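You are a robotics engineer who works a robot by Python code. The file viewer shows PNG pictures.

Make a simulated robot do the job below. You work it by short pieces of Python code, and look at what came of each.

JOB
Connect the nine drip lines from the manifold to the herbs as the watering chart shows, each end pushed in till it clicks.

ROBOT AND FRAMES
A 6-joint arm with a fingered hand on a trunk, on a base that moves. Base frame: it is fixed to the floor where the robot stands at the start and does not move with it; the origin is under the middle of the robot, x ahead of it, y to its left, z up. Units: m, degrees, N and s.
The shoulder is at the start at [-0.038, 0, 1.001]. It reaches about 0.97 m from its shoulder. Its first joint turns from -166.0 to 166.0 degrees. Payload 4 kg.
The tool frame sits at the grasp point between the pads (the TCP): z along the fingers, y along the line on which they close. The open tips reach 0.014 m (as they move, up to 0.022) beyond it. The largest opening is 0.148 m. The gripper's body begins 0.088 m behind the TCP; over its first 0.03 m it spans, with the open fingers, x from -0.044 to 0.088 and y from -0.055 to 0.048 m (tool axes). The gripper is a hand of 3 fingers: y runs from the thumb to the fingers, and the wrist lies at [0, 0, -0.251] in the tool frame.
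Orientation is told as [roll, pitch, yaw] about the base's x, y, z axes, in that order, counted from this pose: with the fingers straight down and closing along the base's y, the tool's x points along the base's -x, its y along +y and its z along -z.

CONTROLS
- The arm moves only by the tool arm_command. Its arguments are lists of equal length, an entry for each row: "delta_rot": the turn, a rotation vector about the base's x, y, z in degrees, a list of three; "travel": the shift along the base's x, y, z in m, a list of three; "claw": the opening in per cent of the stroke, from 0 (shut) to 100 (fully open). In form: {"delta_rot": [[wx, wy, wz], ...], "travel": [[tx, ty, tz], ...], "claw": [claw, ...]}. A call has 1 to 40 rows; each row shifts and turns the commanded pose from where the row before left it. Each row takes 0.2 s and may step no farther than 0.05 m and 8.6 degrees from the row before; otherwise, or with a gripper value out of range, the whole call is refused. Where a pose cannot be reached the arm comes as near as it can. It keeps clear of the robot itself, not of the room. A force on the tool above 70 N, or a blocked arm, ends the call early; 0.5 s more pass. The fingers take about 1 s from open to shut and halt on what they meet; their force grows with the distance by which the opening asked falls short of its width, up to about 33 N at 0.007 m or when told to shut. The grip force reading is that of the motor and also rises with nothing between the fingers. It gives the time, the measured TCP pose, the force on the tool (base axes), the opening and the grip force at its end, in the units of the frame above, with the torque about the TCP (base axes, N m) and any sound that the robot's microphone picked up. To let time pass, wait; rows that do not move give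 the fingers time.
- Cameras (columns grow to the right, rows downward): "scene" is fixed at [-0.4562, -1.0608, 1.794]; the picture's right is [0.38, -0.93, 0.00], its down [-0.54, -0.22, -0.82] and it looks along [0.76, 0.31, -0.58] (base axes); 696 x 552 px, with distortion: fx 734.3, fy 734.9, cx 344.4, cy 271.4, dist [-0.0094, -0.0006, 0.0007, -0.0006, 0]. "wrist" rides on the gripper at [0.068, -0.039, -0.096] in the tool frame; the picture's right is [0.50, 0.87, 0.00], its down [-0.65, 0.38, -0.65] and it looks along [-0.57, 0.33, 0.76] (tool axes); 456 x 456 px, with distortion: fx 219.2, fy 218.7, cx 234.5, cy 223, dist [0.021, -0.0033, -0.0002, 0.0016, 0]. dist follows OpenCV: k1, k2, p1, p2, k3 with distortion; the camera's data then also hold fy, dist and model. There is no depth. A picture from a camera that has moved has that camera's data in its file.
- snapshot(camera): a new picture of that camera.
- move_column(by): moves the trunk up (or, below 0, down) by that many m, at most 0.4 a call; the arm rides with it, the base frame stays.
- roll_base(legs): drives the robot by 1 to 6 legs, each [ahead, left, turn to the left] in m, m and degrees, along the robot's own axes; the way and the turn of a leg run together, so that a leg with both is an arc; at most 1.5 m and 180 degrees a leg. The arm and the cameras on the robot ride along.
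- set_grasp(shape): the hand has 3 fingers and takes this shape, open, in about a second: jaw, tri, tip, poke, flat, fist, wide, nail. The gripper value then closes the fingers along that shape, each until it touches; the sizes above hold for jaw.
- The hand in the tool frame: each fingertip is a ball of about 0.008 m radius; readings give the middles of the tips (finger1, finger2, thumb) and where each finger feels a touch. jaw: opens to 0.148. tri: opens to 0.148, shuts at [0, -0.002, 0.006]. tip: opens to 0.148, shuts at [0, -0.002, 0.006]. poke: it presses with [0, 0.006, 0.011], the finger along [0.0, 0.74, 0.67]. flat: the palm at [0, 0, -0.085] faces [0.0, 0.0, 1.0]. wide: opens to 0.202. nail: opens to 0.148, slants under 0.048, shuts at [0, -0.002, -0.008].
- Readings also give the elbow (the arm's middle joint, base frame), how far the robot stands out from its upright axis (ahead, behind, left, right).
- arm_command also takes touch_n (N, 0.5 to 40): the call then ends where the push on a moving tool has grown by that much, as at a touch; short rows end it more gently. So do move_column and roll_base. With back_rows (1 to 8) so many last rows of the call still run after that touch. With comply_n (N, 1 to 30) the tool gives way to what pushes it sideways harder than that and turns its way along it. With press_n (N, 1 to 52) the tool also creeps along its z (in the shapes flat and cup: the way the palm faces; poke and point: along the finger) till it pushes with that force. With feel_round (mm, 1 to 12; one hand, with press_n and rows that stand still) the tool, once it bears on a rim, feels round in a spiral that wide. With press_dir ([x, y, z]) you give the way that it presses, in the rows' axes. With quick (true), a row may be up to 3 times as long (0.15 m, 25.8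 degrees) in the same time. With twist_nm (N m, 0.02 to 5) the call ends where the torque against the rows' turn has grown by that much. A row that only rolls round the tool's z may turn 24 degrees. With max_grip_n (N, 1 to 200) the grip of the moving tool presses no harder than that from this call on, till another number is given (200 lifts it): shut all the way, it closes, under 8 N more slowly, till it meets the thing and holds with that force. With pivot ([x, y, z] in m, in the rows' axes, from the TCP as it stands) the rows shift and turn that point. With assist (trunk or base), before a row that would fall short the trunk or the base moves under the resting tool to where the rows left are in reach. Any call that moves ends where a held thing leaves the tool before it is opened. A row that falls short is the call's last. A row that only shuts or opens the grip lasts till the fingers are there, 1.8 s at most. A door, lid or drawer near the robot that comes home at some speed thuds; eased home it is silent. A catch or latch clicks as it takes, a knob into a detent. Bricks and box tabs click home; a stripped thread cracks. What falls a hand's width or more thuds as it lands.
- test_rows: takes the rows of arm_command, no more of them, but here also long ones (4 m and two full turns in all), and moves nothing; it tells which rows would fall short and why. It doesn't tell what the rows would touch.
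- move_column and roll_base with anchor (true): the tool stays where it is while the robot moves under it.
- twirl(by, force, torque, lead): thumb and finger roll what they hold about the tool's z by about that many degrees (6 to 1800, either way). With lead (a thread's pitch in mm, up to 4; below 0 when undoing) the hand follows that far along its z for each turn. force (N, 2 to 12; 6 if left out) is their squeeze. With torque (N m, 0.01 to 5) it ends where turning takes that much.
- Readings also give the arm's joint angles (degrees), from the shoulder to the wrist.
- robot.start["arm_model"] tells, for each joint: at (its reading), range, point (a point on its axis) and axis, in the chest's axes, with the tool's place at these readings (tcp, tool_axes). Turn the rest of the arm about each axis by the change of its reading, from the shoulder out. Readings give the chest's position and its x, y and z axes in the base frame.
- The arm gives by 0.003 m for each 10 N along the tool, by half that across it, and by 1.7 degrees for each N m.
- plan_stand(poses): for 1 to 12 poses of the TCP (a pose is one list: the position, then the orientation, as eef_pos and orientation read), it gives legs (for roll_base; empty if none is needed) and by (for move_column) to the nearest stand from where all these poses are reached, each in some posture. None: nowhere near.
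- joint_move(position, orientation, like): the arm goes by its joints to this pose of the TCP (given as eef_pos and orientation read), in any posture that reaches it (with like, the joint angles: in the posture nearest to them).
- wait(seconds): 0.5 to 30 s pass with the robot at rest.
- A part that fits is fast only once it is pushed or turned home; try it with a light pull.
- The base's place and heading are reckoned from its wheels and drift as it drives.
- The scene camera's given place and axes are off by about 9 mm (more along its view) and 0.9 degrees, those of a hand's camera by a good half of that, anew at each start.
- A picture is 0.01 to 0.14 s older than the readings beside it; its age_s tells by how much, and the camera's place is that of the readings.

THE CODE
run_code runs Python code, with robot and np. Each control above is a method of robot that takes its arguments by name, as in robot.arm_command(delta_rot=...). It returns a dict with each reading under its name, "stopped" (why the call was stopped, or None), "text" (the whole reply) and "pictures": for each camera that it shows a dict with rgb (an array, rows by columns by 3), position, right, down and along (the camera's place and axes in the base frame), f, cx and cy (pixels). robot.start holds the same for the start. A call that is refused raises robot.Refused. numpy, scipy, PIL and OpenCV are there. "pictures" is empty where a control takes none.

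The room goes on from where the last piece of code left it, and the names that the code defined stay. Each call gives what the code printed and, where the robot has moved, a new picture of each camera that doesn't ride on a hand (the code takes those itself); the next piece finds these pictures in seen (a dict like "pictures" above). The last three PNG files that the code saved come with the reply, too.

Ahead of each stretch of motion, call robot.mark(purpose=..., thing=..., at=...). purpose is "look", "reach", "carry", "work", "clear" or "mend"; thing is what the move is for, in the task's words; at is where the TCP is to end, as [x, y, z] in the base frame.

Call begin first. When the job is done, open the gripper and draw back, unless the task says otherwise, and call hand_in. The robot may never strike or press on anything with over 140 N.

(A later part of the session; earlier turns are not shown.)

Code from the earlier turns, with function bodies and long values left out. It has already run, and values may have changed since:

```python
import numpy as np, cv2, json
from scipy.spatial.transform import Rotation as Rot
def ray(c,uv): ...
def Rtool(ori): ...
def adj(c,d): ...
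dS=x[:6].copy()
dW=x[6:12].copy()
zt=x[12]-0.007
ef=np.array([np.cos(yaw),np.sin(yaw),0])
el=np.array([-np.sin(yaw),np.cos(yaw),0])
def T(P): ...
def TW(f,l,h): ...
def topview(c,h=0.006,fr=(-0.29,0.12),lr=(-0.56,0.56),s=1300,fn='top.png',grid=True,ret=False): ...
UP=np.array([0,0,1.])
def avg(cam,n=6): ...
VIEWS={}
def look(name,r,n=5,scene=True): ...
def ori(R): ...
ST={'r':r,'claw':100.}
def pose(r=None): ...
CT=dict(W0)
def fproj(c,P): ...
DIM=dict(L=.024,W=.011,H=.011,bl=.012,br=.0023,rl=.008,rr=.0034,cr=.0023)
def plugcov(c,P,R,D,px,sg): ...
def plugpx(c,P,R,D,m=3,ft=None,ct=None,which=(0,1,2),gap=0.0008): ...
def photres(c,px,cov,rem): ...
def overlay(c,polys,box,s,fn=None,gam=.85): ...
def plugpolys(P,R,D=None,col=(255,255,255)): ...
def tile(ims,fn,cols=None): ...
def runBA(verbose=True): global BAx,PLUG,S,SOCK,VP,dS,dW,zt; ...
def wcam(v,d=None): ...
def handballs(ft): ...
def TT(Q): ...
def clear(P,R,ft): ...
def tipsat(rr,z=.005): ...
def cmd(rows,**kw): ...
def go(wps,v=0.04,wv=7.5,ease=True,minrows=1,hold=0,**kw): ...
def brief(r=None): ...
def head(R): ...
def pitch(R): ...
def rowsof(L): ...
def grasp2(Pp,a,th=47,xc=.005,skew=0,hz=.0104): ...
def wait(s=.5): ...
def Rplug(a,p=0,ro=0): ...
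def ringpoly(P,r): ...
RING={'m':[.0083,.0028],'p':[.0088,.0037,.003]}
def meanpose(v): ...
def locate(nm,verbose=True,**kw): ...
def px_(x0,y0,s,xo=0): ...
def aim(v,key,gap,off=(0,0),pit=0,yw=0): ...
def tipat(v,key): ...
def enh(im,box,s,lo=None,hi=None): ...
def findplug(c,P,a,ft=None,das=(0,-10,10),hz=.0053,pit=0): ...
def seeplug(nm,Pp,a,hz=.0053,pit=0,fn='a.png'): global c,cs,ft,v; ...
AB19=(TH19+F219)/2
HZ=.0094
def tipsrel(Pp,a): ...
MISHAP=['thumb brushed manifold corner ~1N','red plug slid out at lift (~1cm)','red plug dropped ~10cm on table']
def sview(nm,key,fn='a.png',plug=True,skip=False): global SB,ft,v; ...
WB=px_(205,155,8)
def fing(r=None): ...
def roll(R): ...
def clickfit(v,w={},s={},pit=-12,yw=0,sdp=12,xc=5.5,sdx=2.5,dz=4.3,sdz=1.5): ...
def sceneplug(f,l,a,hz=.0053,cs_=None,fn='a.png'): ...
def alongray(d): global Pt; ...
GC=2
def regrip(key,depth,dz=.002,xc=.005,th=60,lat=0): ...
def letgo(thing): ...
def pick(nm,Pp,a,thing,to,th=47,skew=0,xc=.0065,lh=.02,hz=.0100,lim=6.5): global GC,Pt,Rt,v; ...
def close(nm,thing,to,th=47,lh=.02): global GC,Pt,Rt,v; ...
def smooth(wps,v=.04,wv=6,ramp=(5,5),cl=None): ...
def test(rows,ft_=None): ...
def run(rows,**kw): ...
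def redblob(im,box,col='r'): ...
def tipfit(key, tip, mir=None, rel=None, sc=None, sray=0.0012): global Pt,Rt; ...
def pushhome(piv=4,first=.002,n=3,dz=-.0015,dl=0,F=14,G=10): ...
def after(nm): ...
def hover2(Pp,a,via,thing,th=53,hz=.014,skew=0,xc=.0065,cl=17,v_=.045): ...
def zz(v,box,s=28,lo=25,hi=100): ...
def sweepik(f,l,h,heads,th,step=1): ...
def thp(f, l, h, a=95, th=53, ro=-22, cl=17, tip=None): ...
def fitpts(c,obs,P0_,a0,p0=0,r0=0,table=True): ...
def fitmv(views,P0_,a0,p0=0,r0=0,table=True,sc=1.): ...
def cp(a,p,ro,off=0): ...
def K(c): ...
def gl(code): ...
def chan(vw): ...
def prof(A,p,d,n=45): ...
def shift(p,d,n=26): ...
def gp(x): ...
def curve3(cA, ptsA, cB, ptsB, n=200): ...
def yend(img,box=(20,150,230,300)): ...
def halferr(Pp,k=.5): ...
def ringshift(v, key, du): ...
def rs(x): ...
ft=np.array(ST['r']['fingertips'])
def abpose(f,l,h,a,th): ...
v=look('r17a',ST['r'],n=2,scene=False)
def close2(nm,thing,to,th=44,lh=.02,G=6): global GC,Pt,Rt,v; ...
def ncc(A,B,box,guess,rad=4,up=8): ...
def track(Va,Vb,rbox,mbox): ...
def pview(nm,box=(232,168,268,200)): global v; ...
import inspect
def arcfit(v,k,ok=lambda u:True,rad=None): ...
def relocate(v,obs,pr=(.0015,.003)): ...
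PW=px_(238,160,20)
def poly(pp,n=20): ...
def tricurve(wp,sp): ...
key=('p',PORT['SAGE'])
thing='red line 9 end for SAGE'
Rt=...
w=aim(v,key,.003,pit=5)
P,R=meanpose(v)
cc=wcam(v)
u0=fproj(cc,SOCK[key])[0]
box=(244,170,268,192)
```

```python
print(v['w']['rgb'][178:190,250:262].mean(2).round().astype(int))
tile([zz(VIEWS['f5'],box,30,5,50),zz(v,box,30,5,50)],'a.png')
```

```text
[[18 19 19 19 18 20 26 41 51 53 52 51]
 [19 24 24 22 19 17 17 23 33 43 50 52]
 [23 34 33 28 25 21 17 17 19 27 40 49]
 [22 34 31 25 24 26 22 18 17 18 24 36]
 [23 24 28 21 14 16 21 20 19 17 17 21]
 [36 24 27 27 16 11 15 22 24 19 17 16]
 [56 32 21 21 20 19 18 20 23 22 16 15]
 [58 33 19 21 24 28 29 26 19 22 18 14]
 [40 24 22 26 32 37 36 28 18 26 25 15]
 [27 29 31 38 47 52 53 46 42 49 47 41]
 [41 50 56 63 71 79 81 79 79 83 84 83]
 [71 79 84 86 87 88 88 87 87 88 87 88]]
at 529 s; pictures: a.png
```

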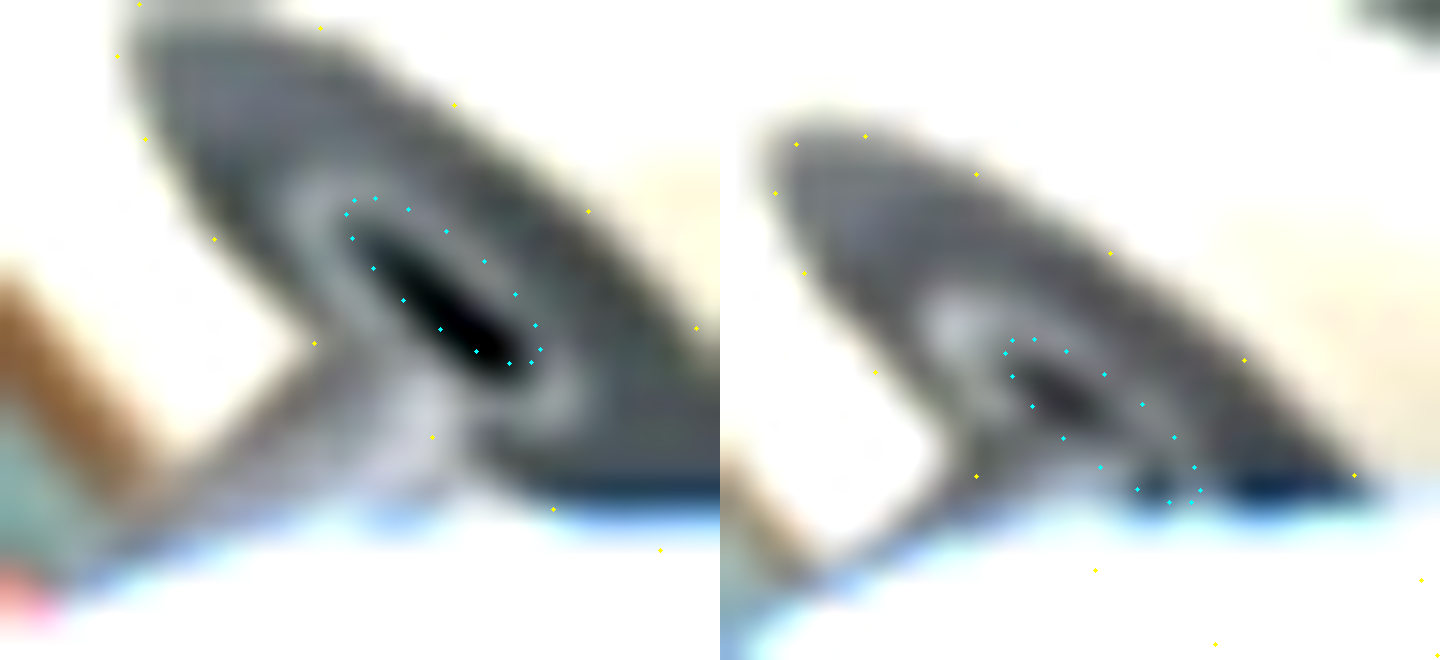

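```python
r=cmd(rowsof([(-ef*.0004+el*.0006+UP*.0002,GC),(el*.0005+UP*.0002,GC)]));brief();fing()
sview('f7',key,skip=True);v['w']=avg('wrist',20)
tile([zz(VIEWS['f6'],box,30,5,60),zz(v,box,30,5,60)],'b.png')
for b in((228,186,246,200),(212,214,236,236)): print(ncc(VIEWS['f6']['w']['rgb'],v['w']['rgb'],b,np.array([0.,0]),3))
track(VIEWS['f6'],v,(243,170,256,180),None)
```

```text
t 529.8 T [ 0.0245 -0.1674  0.1189] err mm [ 0.1 -0.6 -0.4] F(f,l,z) [-0.4  0.1  0. ] open 0.0128 grip 3.2 stop None
   fingertips: [[0.0085, 0.0043, 0.0042], [-0.0124, 0.007, 0.0053], [-0.0002, -0.0131, 0.0065]] | touch: [-, [-0.0099, 0.0024, 0.0047], [-0.003, -0.0073, 0.0056]] | joint angles: [18.4, 39.2, 0.0, 103.7, -66.1, -10.5, 119.3]
   r [ 9.5 14.2 13.1] z [4.2 5.3 6.5] AB 23.5 heights [121.2 109.9 110.1]
located by 1 rings: shift [ 0.3 -0.5  0.1] sd [0.6 0.2 1.4] rot [-0.   -0.   -0.01] res 0.0
tip from socket (f,l,h) mm [ 0.6  1.4 -0. ]
(array([ 0.  , -0.25]), 0.99)
(array([ 0.   , -0.625]), 0.97)
ring [1.375 0.   ] 1.0 model [ 1.2 -0. ] mirror None 0 df read -0.2 mirror -0.2 hand moved l,h [-0.  -1.4]
at 545 s; pictures: scene, a.png, b.png
```

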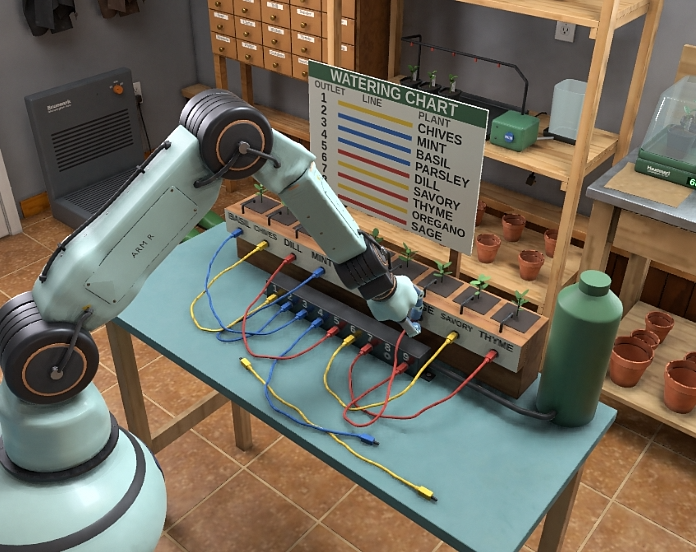

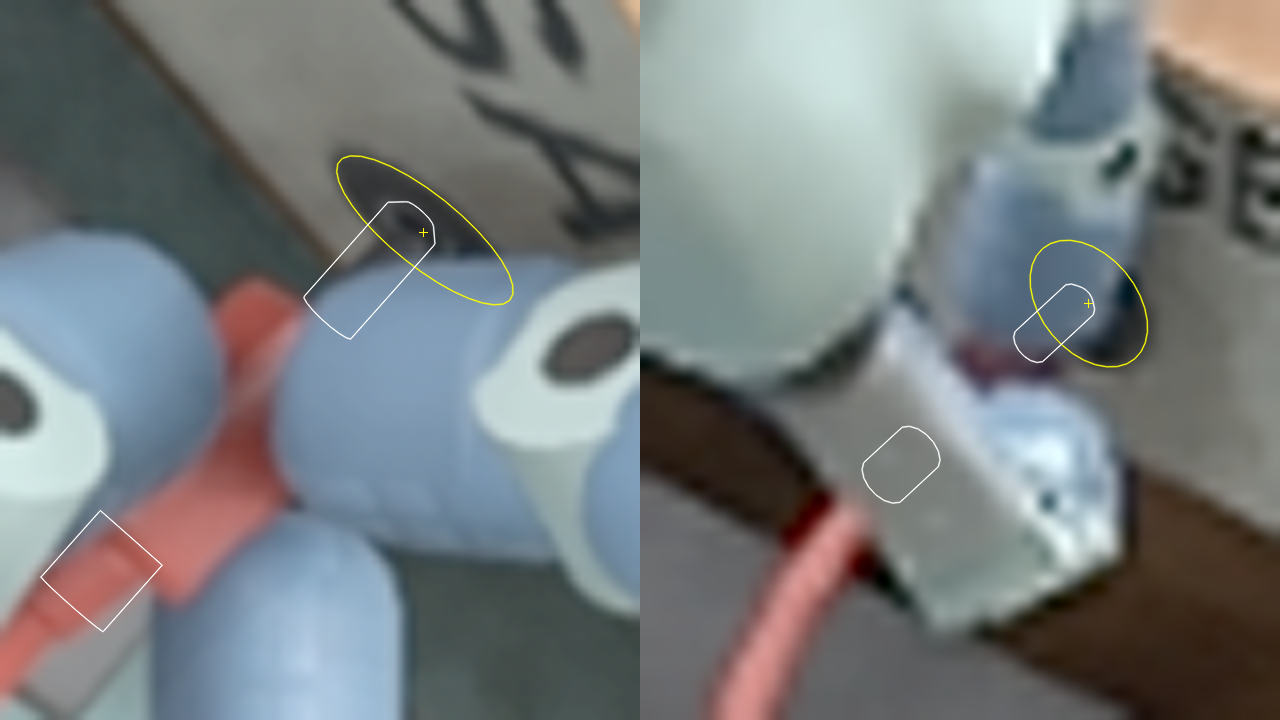

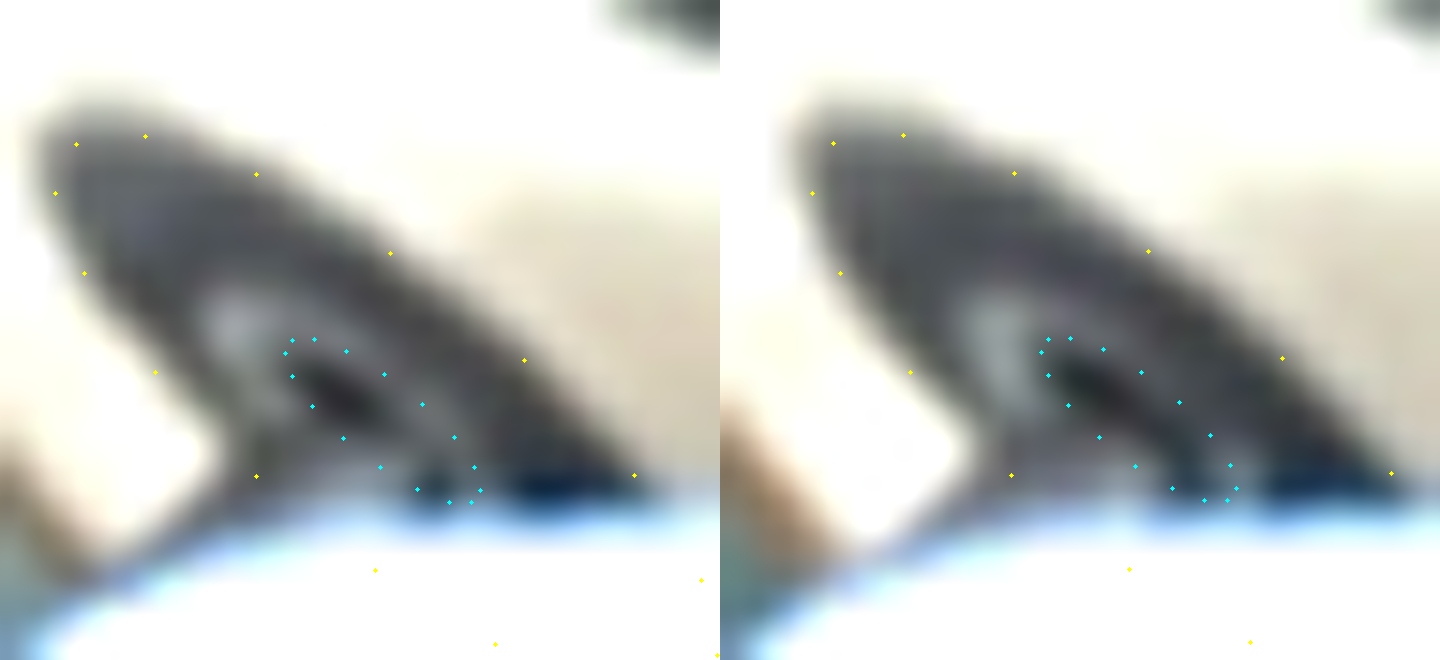

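```python
r=cmd(rowsof([(ef*.0010+el*.0004,GC),(ef*.0012+el*.0001,GC),(ef*.0012,GC)]),touch_n=3.5);brief();fing()
v=look('f8',ST['r'],n=5,scene=False);ft=np.array(ST['r']['fingertips']);locate('f8',verbose=False,skip=(key,));tipat(v,key)
tile([zz(VIEWS['f7'],box,30,5,60),zz(v,box,30,5,60)],'b.png')
tile([enh(VIEWS[n]['w']['rgb'],(205,175,265,240),11,lo=0,hi=200) for n in('f7','f8')],'a.png')
for b in((228,186,246,200),(212,214,236,236)): print(ncc(VIEWS['f7']['w']['rgb'],v['w']['rgb'],b,np.array([0.,0]),3))
```

```text
t 549.1 T [ 0.0245 -0.1673  0.1189] err mm [0. 0. 0.] F(f,l,z) [0.8 0.6 0.3] open 0.003 grip 0.0 stop stopped in row 1: the held thing left the tool; the commanded pose is now the measured one
   fingertips: [[0.0075, 0.0035, 0.006], [-0.0082, 0.004, 0.0066], [-0.0001, -0.0094, 0.0052]] | joint angles: [18.3, 39.2, 0.0, 103.7, -66.1, -10.5, 119.3] | stopped in row 1: the held thing left the tool; the commanded pose is now the measured one
   r [8.2 9.1 9.4] z [6.  6.6 5.2] AB 15.7 heights [119.  110.3 112.2]
located by 1 rings: shift [ 0.4 -0.5  0.1] sd [0.6 0.2 1.4] rot [-0.   -0.   -0.01] res 0.0
tip from socket (f,l,h) mm [0.6 1.4 0.1]
(array([ 1.875, -1.875]), 0.66)
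(array([3., 3.]), 0.47)
at 549 s; pictures: scene, b.png, a.png
```

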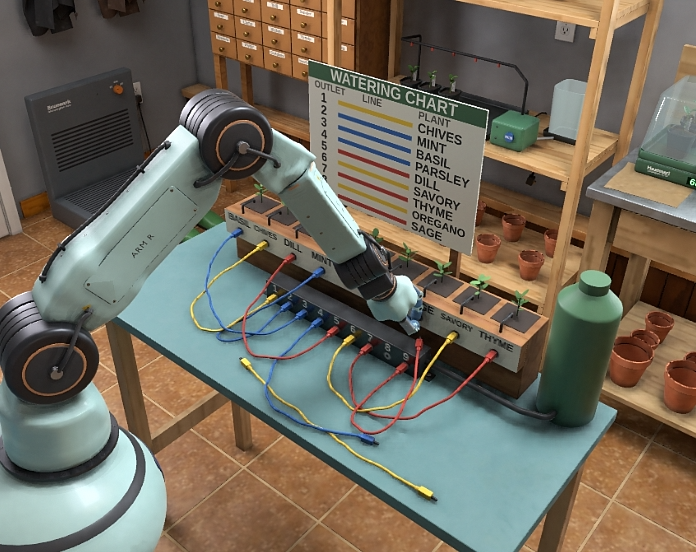

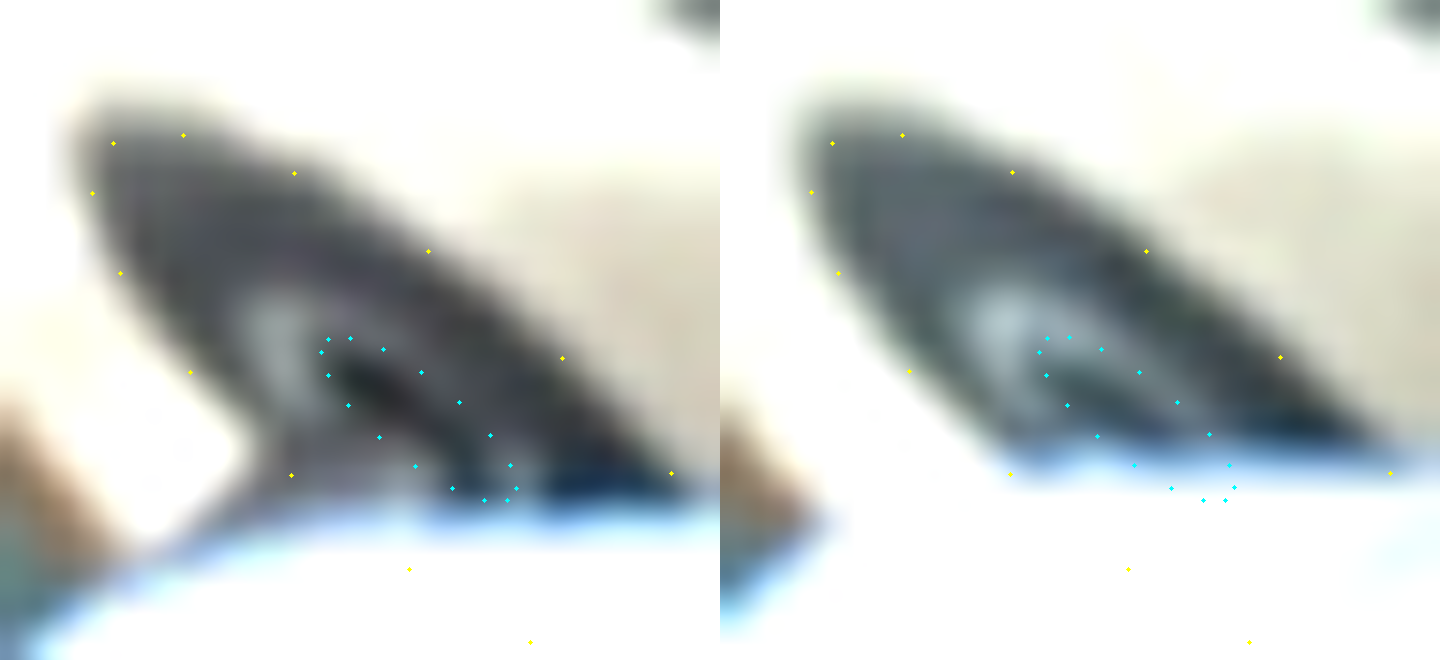

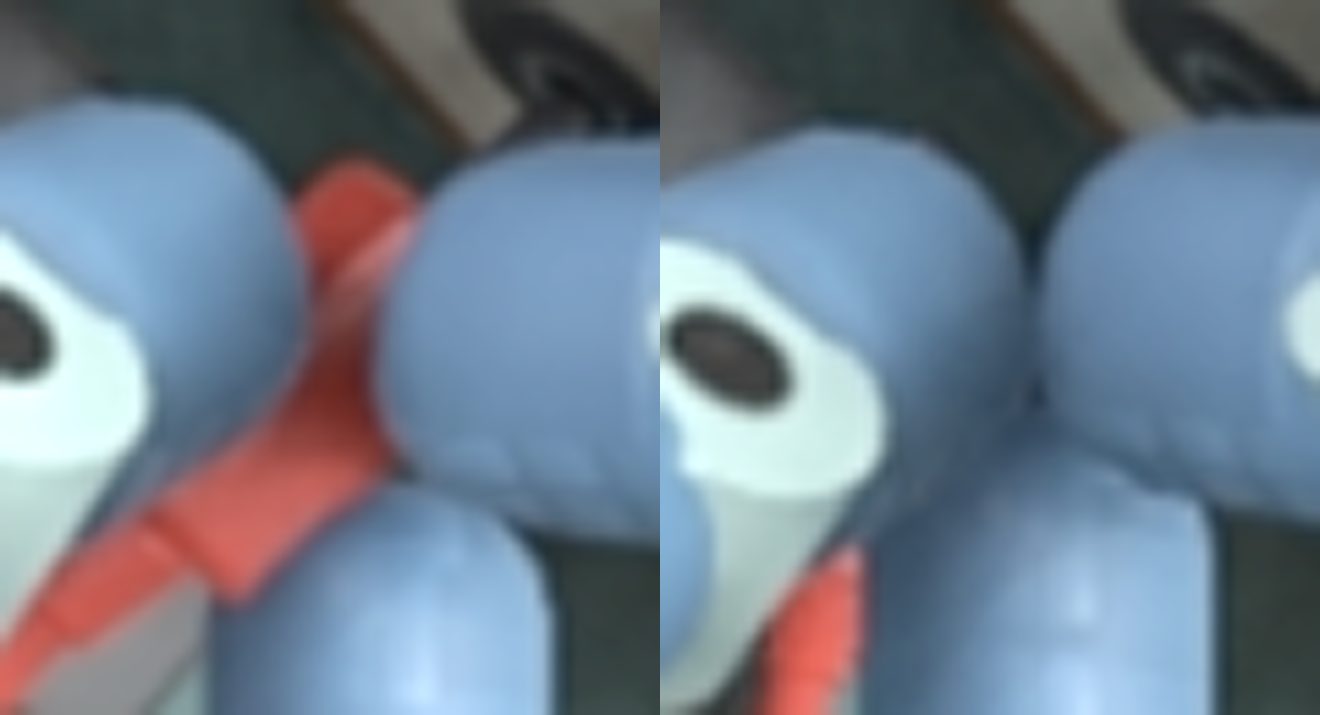

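```python
MISHAP.append('red plug for SAGE crept out of the pinch at the port and fell ~5 cm onto the manifold top')
v=look('f9',ST['r'],n=6);cs=adj(v['s'],dS)
tile([enh(v['s']['rgb'],(380,305,460,385),9,lo=0,hi=230),enh(v['w']['rgb'],(120,150,300,330),4,lo=0,hi=200)],'a.png')
topview(cs,fn='top.png')
```

```text
at 549 s; pictures: a.png, top.png
```

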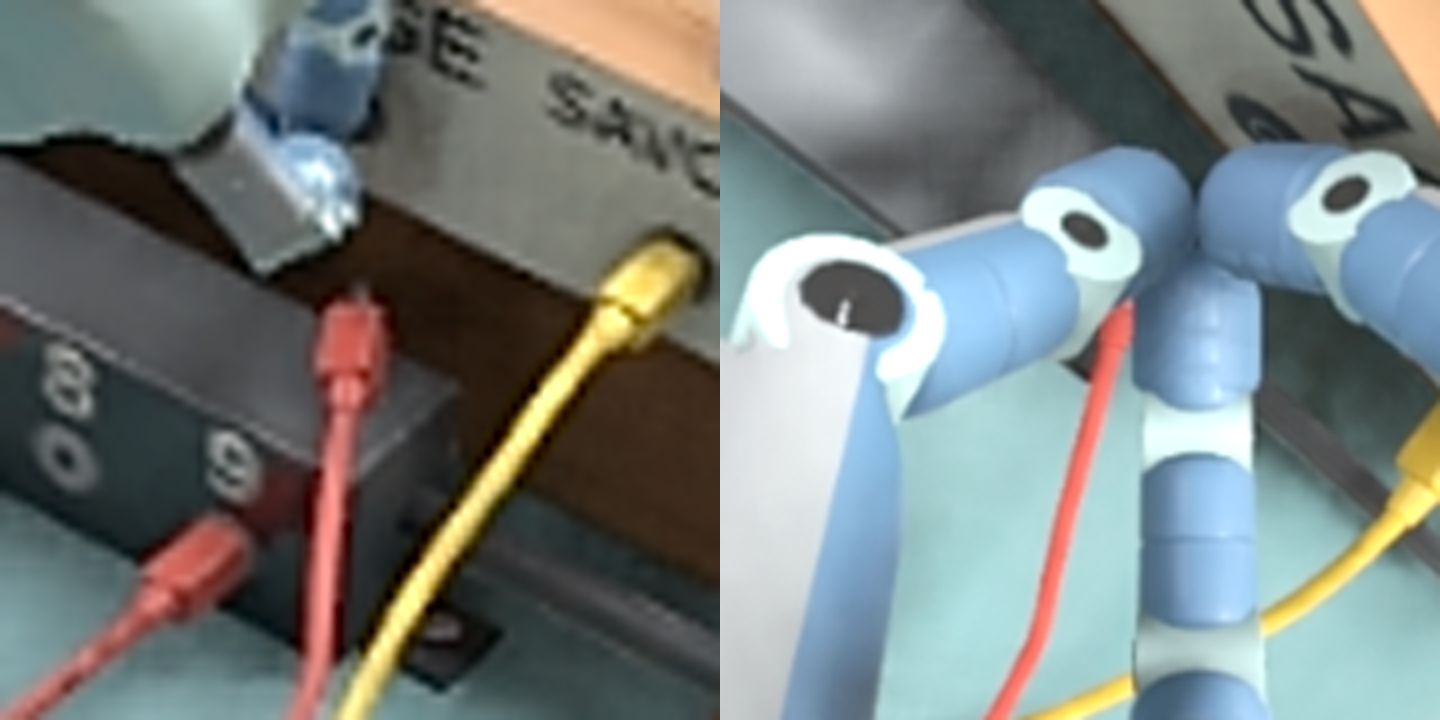

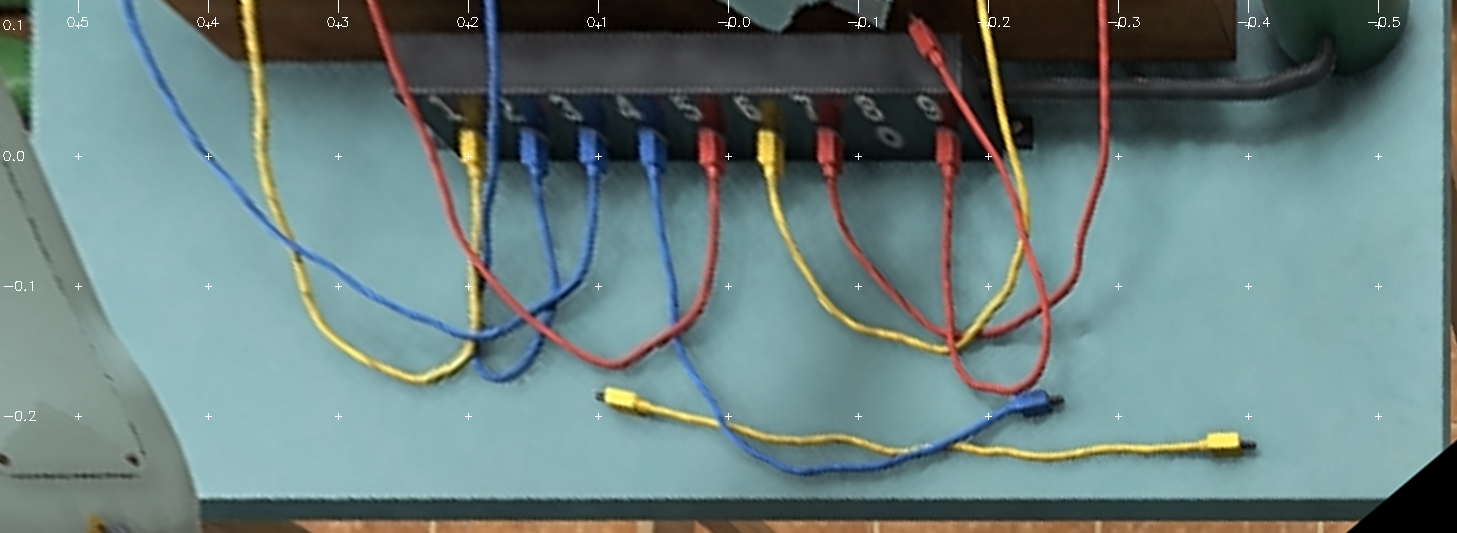

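```python
print(DIM,AB19,HZ)
o,d=ray(cs,(380+352/9,305+340/9));Q=o+d*((zt+.0613-o[2])/d[2]);print(T(Q))
Pp,a=sceneplug(T(Q)[0],T(Q)[1],28,hz=.0613,cs_=cs)
u=fproj(cs,Pp)[0].astype(int);cw=wcam(v)
tile([overlay(cs,plugpolys(Pp,Rplug(a))+[(TW(*np.array(x)).reshape(1,3),(255,255,0),'pt') for x in[(0,-.209,.056),(.048,-.209,.056),(0,-.17,.056),(.048,-.17,.056)]],(u[0]-22,u[1]-18,u[0]+22,u[1]+26),16,gam=.7),overlay(cw,plugpolys(Pp,Rplug(a)),(190,190,270,270),9,gam=.7)],'a.png')
```

```text
{'L': 0.0235, 'W': 0.0112, 'H': 0.0107, 'bl': 0.011, 'br': 0.0025, 'rl': 0.007, 'rr': 0.00325, 'cr': 0.00227} [-0.008  -0.0049  0.0053] 0.0094
[ 0.0338 -0.1871  0.0613]
plug [ 0.0287 -0.1888  0.0613] head 30.9 e 8.8
at 549 s; pictures: a.png
```

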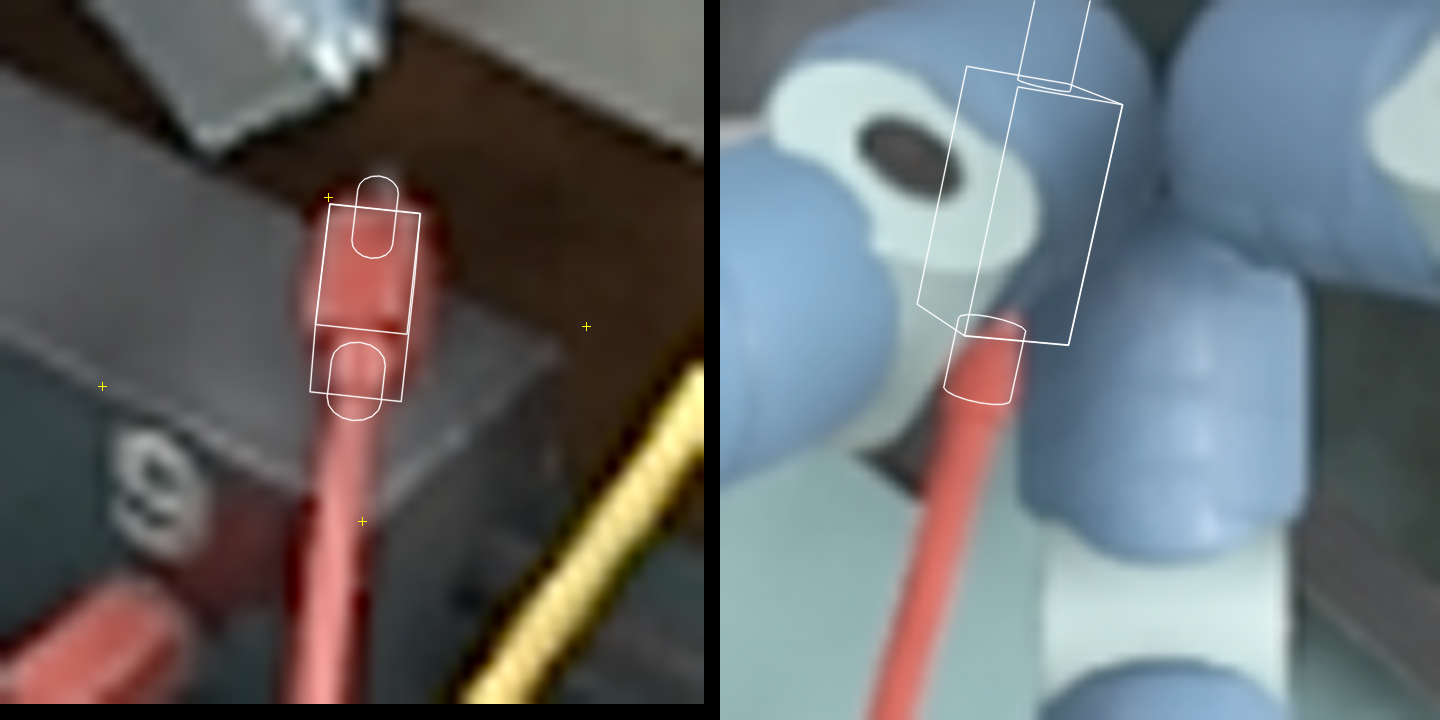

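```python
tile([enh(v['w']['rgb'],(160,220,360,400),4,lo=0,hi=200),enh(v['s']['rgb'],(370,320,470,420),7,lo=0,hi=230)],'a.png')
```

```text
at 549 s; pictures: a.png
```

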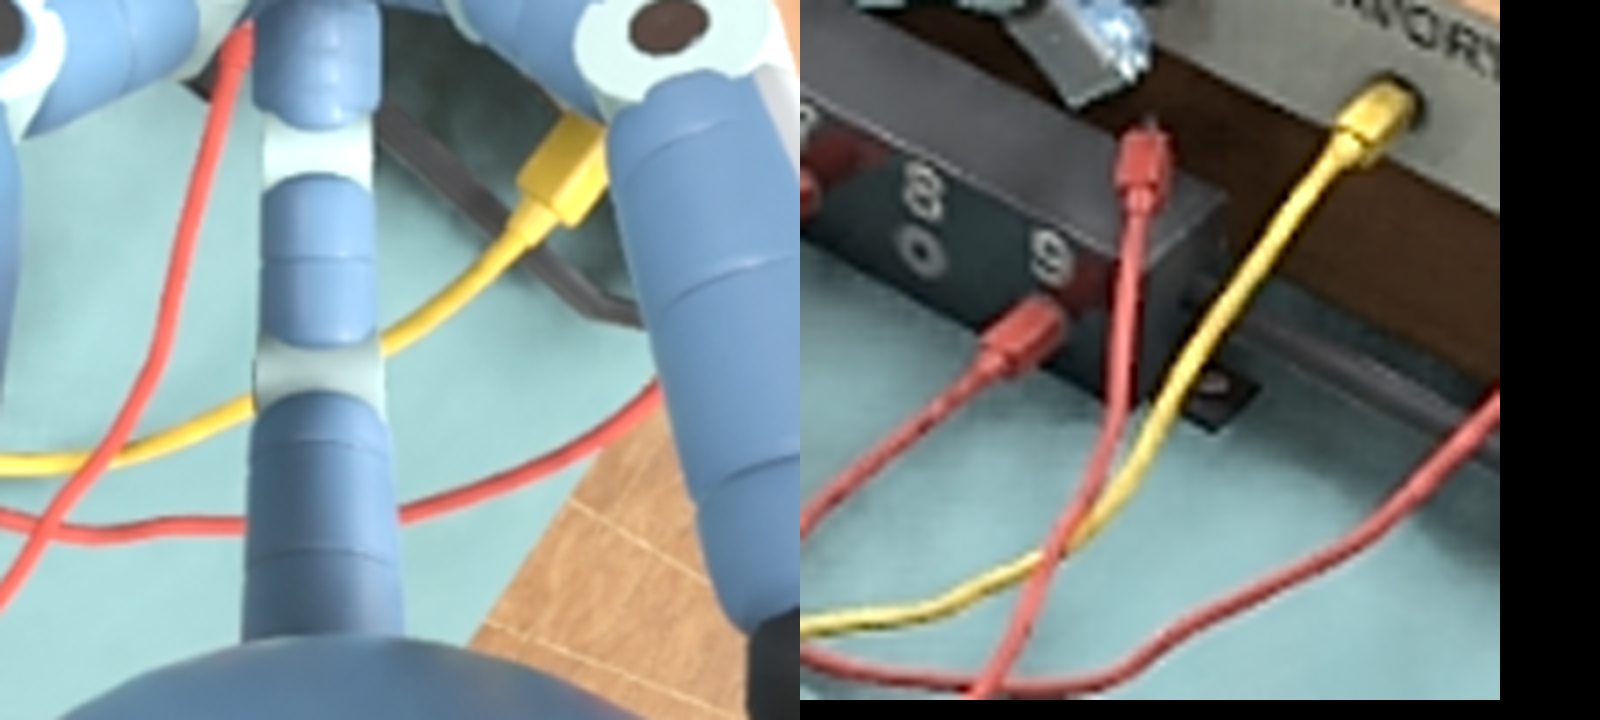

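```python
locate('f9',verbose=False,skip=(key,));cw=wcam(v);cs5=adj(v['s'],dS);A=px_(160,220,4);Bs=px_(370,320,7,800)
yl=tricurve([(520,235),(470,285),(385,343),(250,404),(180,440),(110,460),(0,466)],[(1380,115),(1340,160),(1260,265),(1190,365),(1140,455),(1095,525),(1040,560),(930,608),(800,628)])
rl=tricurve([(232,68),(205,160),(178,270),(158,360),(125,425),(50,525),(0,600)],[(1143,160),(1138,210),(1128,300),(1120,400),(1100,470),(1050,560),(1000,660),(985,700)])
YL=poly([[.05,-.254,.1075]]+list(yl))
def dline(P,R,ft_,C):
    B,nm=handballs(ft_);q=TT(P+B[:,:3]@R.T);d=np.linalg.norm(q[:,None]-C[None],axis=2).min(1)-B[:,3]-.0025;i=d.argmin();return round(d[i]*1e3,1),nm[i]
for th in(30,35,40,44):
  for sk in(0,-10,-20,-30):
    Pg,Rg=grasp2(Pp,a,th,.0065,sk,.056+HZ);c_=clear(Pg,Rg,tipsat(.0165));print(th,sk,dline(Pg,Rg,tipsat(.0165),YL),{k:(float(x[0]),x[1]) for k,x in c_.items() if k in('man','planter')})
```

```text
located by 1 rings: shift [ 0.4 -0.5  0.1] sd [0.6 0.2 1.4] rot [-0.   -0.   -0.01] res 0.0
[ 0.021 -0.255  0.106] 0.3
[ 0.006 -0.256  0.102] 0.1
[-0.016 -0.255  0.094] 0.1
[-0.047 -0.254  0.074] 0.2
[-0.067 -0.255  0.062] 0.1
[-0.084 -0.254  0.048] 0.2
[-0.103 -0.239  0.034] 0.2
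[ 0.01  -0.2    0.062] 0.1
[-0.009 -0.212  0.059] 0.0
[-0.034 -0.227  0.057] 0.1
[-0.054 -0.239  0.057] 0.1
[-0.072 -0.246  0.053] 0.0
[-0.105 -0.253  0.046] 0.2
[-0.13  -0.259  0.041] 0.2
30 0 (np.float64(-4.6), 'f20') {'man': (0.7, 'f22'), 'planter': (-8.0, 'f10')}
30 -10 (np.float64(-0.6), 'f20') {'man': (0.7, 'f22'), 'planter': (-9.8, 'f10')}
30 -20 (np.float64(2.0), 'f20') {'man': (0.7, 'f22'), 'planter': (-10.9, 'f10')}
30 -30 (np.float64(6.9), 'f20') {'man': (0.7, 'f22'), 'planter': (-11.1, 'f10')}
35 0 (np.float64(-6.3), 'f20') {'man': (0.9, 'f22'), 'planter': (-2.8, 'f10')}
35 -10 (np.float64(-2.5), 'f20') {'man': (0.9, 'f22'), 'planter': (-4.3, 'f10')}
35 -20 (np.float64(2.0), 'f20') {'man': (0.9, 'f22'), 'planter': (-5.0, 'f10')}
35 -30 (np.float64(6.9), 'f20') {'man': (0.9, 'f22'), 'planter': (-5.2, 'f10')}
40 0 (np.float64(-6.9), 'f20') {'man': (1.0, 'f22'), 'planter': (2.2, 'f11')}
40 -10 (np.float64(-4.0), 'f20') {'man': (1.0, 'f22'), 'planter': (1.0, 'f11')}
40 -20 (np.float64(1.9), 'f20') {'man': (1.0, 'f22'), 'planter': (0.3, 'f11')}
40 -30 (np.float64(7.0), 'f20') {'man': (1.0, 'f22'), 'planter': (0.1, 'f11')}
44 0 (np.float64(-8.4), 'f20') {'man': (1.2, 'f22'), 'planter': (3.8, 'f12')}
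44 -10 (np.float64(-4.5), 'f20') {'man': (1.2, 'f22'), 'planter': (2.5, 'f12')}
44 -20 (np.float64(1.1), 'f20') {'man': (1.2, 'f22'), 'planter': (1.8, 'f12')}
44 -30 (np.float64(7.2), 'f20') {'man': (1.2, 'f22'), 'planter': (1.6, 'f12')}
at 549 s; pictures: none, as the robot has not moved
```

```python
HM=.056
for th in(47,50,53):
  for sk in(0,-8,-16):
    o=[]
    for up,bk in((0,0),(.012,.003)):
        Pg,Rg=grasp2(Pp,a,th,.007,sk,HM+HZ);Pg=Pg+UP*up-ef*bk;c_=clear(Pg,Rg,tipsat(.018));o.append((float(dline(Pg,Rg,tipsat(.018),YL)[0]),{k:(float(x[0]),x[1]) for k,x in c_.items() if k in('planter',)}))
    print(th,sk,o)
Pg,Rg=grasp2(Pp,a,48,.007,-12,HM+HZ)
P0,R0=ST['cmd']
rows=smooth([(P0-ef*.012,R0,8),(Pg+UP*.034-ef*.012+el*.004,Rg,15),(Pg+UP*.012-ef*.002,Rg,15)],.014,wv=6,ramp=(1.5,2.5));print(test(rows,tipsat(.019)))
```

```text
47 0 [(-10.9, {'planter': (3.1, 'f12')}), (-8.2, {'planter': (6.0, 'f12')})]
47 -8 [(-5.6, {'planter': (2.0, 'f12')}), (-5.2, {'planter': (4.9, 'f12')})]
47 -16 [(-1.9, {'planter': (1.2, 'f12')}), (-2.3, {'planter': (4.2, 'f12')})]
50 0 [(-12.6, {'planter': (3.9, 'f12')}), (-10.1, {'planter': (6.9, 'f12')})]
50 -8 [(-7.4, {'planter': (2.9, 'f12')}), (-5.5, {'planter': (5.9, 'f12')})]
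50 -16 [(-1.8, {'planter': (2.2, 'f12')}), (-2.4, {'planter': (5.2, 'f12')})]
53 0 [(-11.6, {'planter': (4.8, 'f12')}), (-11.4, {'planter': (7.8, 'f12')})]
53 -8 [(-8.7, {'planter': (3.8, 'f12')}), (-7.0, {'planter': (6.8, 'f12')})]
53 -16 [(-1.9, {'planter': (3.2, 'f12')}), (-2.1, {'planter': (6.2, 'f12')})]
rows 9 min [ 19.  39.   0.  98. -78. -37. 100.] max [ 29.  49.   0. 106. -62. -11. 116.] step 5.6 {'planter': (3.2, 'f12', 9), 'plants': (15.0, 'f10', 1), 'man': (12.3, 'f22', 9), 'pbase': (22.0, 'f12', 9)}
every row is in reach
True
at 549 s; pictures: scene
```

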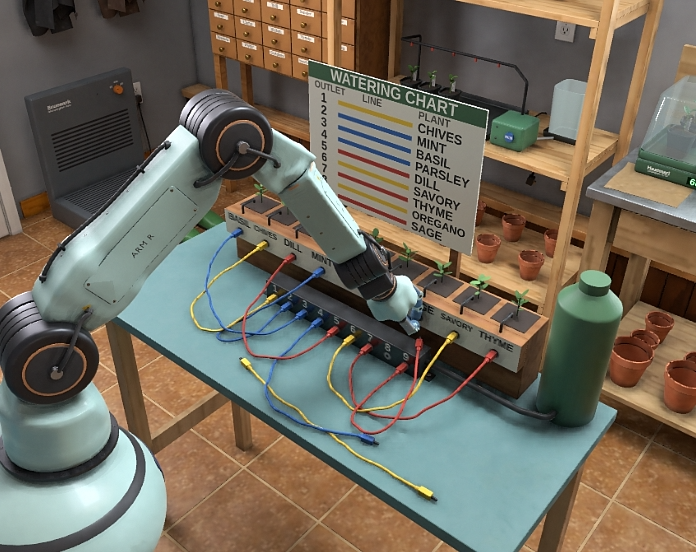

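```python
Pp=TW(.0263,-.190,.0613);a=31.
Pg,Rg=grasp2(Pp,a,47,.007,-11,HM+HZ)
rows=smooth([(P0-ef*.012,R0,8),(Pg+UP*.034-ef*.012+el*.004,Rg,15),(Pg+UP*.012-ef*.002,Rg,15)],.012,wv=5,ramp=(1.5,2.5))
if test(rows,tipsat(.019)):
    robot.mark(purpose='mend',thing=thing,at=list(Pg));run(rows,touch_n=5)
    Pp,a=seeplug('g0',Pp,a,hz=.0613);tipsrel(Pp,a)
```

```text
rows 11 min [ 18.  38.   0.  97. -81. -37. 102.] max [ 30.  49.   0. 106. -62. -11. 117.] step 4.3 {'planter': (5.3, 'f12', 11), 'plants': (13.8, 'f10', 1), 'man': (12.3, 'f22', 11), 'pbase': (24.1, 'f12', 11)}
every row is in reach
t 552.4 T [ 0.0207 -0.1915  0.0886] err mm [-1.2  1.2  0.7] F(f,l,z) [ 0.5 -0.5  0.2] open 0.0223 grip 0.1 stop None
   fingertips: [[0.0175, 0.0093, 0.0057], [-0.0162, 0.0101, 0.0061], [-0.0002, -0.0202, 0.0062]] | joint angles: [29.4, 48.6, 0.0, 98.1, -80.1, -36.7, 101.9]
   r [19.8 19.1 20.2] z [5.7 6.1 6.2] AB 34.3 heights [79.6 82.9 85.7]
plug [ 0.0303 -0.18    0.0613] head 45.6 e 12.0 shift [ 4. 10.  0.]
tips rel plug [[-24.0, -20.6, 29.3], [-22.0, 7.9, 11.5], [5.7, -3.2, 28.4]]
at 552 s; pictures: scene, a.png
```

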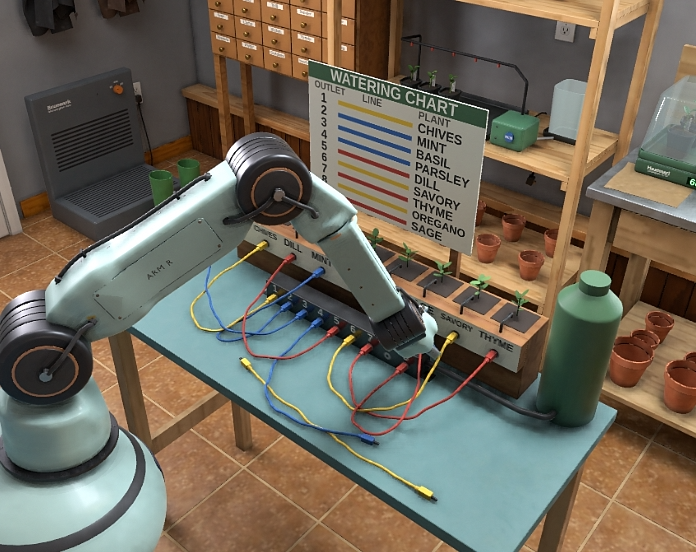

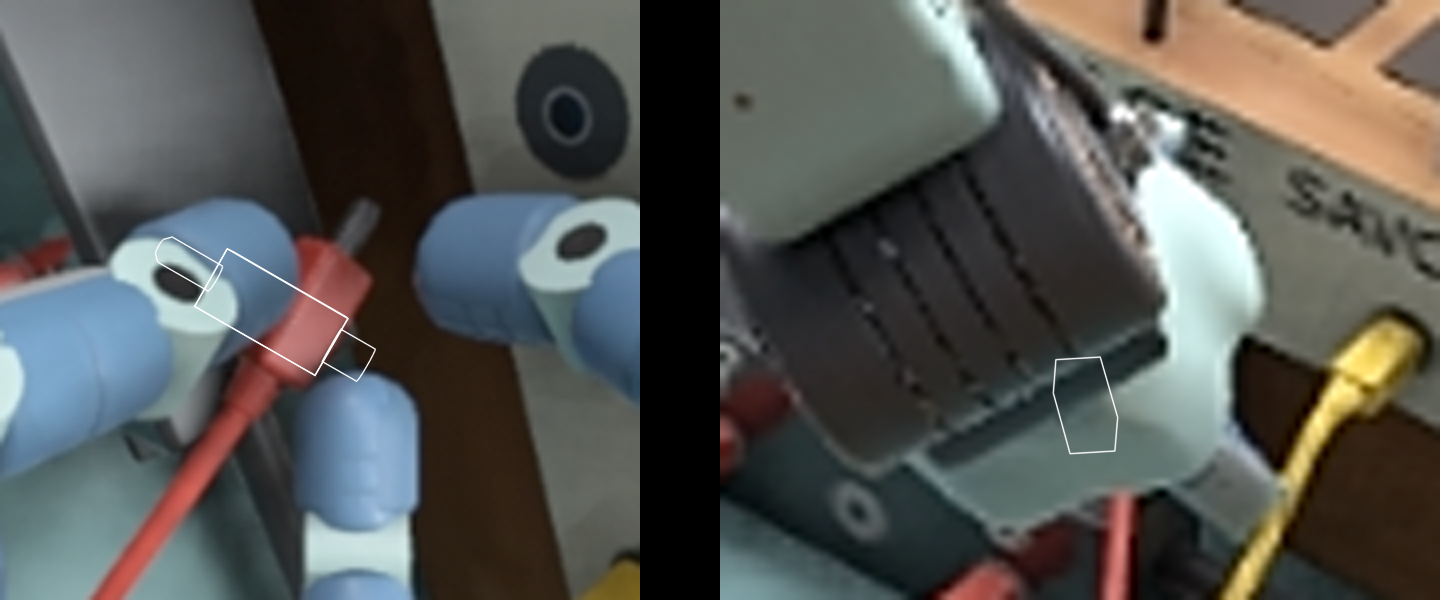

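```python
print(R0)
import types
def uses(name):
    out=[]
    for k,f in list(globals().items()):
        if isinstance(f,types.FunctionType):
            def walk(c):
                import dis
                r=any(i.opname=='LOAD_GLOBAL' and i.argval==name for i in dis.get_instructions(c))
                return r or any(walk(x) for x in c.co_consts if isinstance(x,types.CodeType))
            if walk(f.__code__): out.append(k)
    return out
for n in['R0','P0','A','Bs','S','HM','YL','rl','yl','box','o','d','Q','u','cw','th','sk','up','bk','V','V0','x0','x1','obs','PW','PS','Pa','Ra','Pb','Rb','red','blu','q','nm','Bb','names','ims','f','b','w','Ph','Rh','poly','L_','ii','k','n','ok','c_','u0','pol','cc','ui']: 
    x=uses(n)
    if x: print(n,x)
```

```text
[[ 0.8323 -0.0049  0.5544]
 [ 0.1423 -0.9646 -0.2221]
 [ 0.5358  0.2637 -0.8021]]
R0 ['Rtool', 'ori']
A ['tricurve']
Bs ['tricurve']
S ['runBA']
cw ['tricurve']
poly ['tricurve']
at 552 s; pictures: none, as the robot has not moved
```

```python
R0=np.diag([-1.,1.,-1.]);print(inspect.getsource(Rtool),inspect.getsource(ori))
print(np.degrees(Rot.from_matrix(pose(ST['r'])[1]@ST['cmd'][1].T).as_rotvec()).round(2));fing()
Pp=TW(.0263,-.190,.0613);a=31.
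v=look('g0',ST['r']);ft=np.array(ST['r']['fingertips']);locate('g0');c=wcam(v)
Pp,a,e=findplug(c,Pp,a,ft,hz=.0613);print(T(Pp),a,e);tipsrel(Pp,a)
box_=[(np.array([TW(*x) for x in[(0,-.12,.056),(0,-.209,.056),(.04,-.209,.056),(.04,-.12,.056)]]),(255,255,0),'line')]
overlay(c,plugpolys(Pp,Rplug(a))+box_+[(ringpoly(SOCK[key],RING['p'][0]),(255,255,0),'line')],(150,130,320,280),6,'a.png',gam=.7);
```

```text
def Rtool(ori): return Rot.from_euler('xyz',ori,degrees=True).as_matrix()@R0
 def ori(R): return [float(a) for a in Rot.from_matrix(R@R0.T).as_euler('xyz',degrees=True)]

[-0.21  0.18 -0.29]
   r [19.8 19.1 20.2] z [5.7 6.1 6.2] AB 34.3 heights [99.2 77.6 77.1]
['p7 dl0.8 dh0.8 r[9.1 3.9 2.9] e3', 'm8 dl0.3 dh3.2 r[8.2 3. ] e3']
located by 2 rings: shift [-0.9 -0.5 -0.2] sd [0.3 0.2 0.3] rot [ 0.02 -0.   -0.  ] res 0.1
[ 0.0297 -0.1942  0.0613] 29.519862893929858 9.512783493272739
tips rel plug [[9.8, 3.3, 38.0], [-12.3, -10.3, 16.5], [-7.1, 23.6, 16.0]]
at 552 s; pictures: a.png
```

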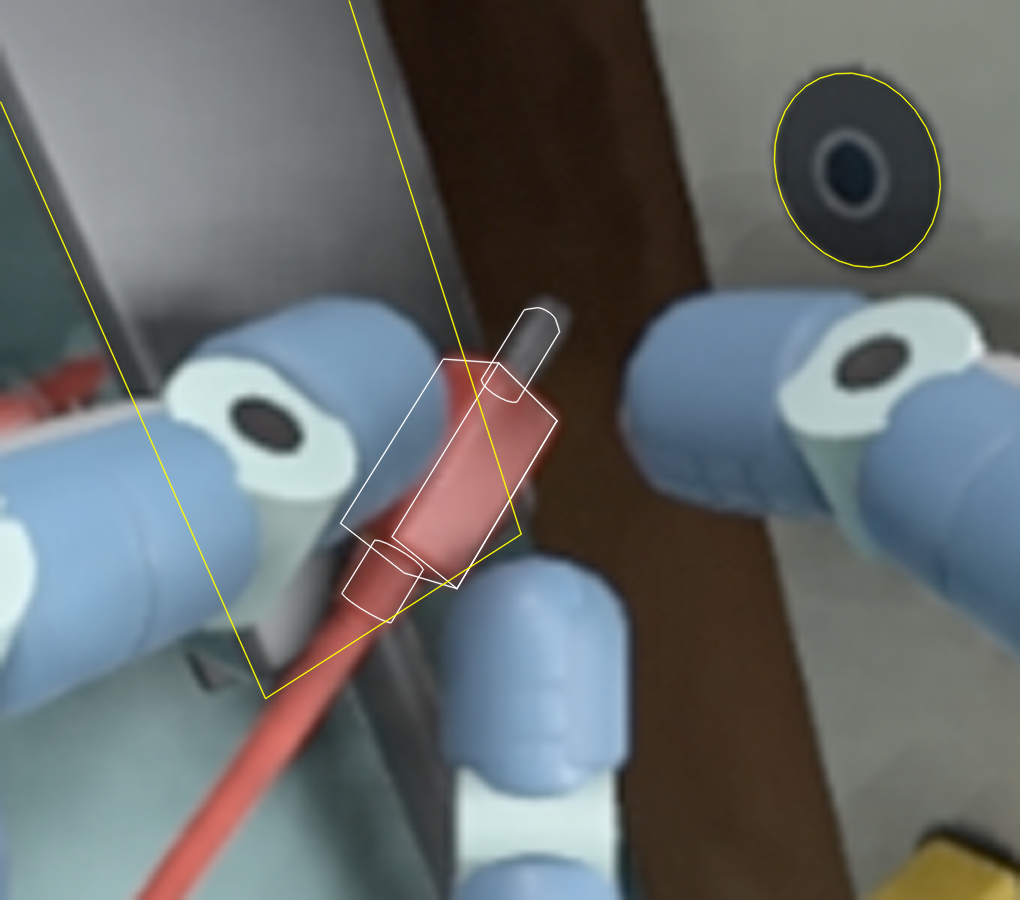

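```python
G6=px_(150,130,6);print(T(c['position']))
for p in[(2,48),(80,215),(150,365),(262,640)]:
    o_,d_=ray(c,G6(*p));t_=(-T(o_)[0])/(d_@ef);print(T(o_+d_*t_).round(4))
for hz in(.0613,.063,.065,.067,.069):
    P2,a2,e=findplug(c,Pp,a,ft,das=(0,),hz=hz);print(hz,T(P2),round(a2,1),round(e,2))
    px=plugpx(c,P2,Rplug(a2),DIM,3,ft,adj(CT,dW));cov,rem=plugcov(c,P2,Rplug(a2),DIM,px,.7);print('   e',float(np.sqrt(np.mean(photres(c,px,cov,rem)**2))), T(findplug(adj(VIEWS['f9']['s'],dS),TW(.027,-.19,hz),31,None,das=(0,),hz=hz)[0]))
ims=[]
for hz in(.063,.066):
    P2,a2,e=findplug(c,Pp,a,ft,das=(0,),hz=hz);ims.append(overlay(c,plugpolys(P2,Rplug(a2)),(195,170,255,245),11,gam=.7))
tile(ims,'a.png')
```

```text
[-0.0459 -0.1419  0.1847]
[ 0.     -0.1381  0.0619]
[-0.     -0.1531  0.0631]
[ 0.     -0.1678  0.0643]
[ 0.     -0.1996  0.0624]
0.0613 [ 0.0298 -0.1942  0.0613] 29.5 9.33
   e 9.332214676214717 [ 0.0244 -0.1912  0.0613]
0.063 [ 0.0287 -0.1935  0.063 ] 29.5 9.39
   e 9.446436362314435 [ 0.0233 -0.1919  0.063 ]
0.065 [ 0.0274 -0.1926  0.065 ] 29.5 9.51
   e 9.728101631026203 [ 0.0216 -0.193   0.065 ]
0.067 [ 0.0261 -0.1918  0.067 ] 29.6 9.72
   e 10.091976434549373 [ 0.0194 -0.1944  0.067 ]
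0.069 [ 0.0285 -0.1949  0.069 ] 44.6 14.57
   e 14.598528842823512 [ 0.0165 -0.1962  0.069 ]
at 552 s; pictures: a.png
```

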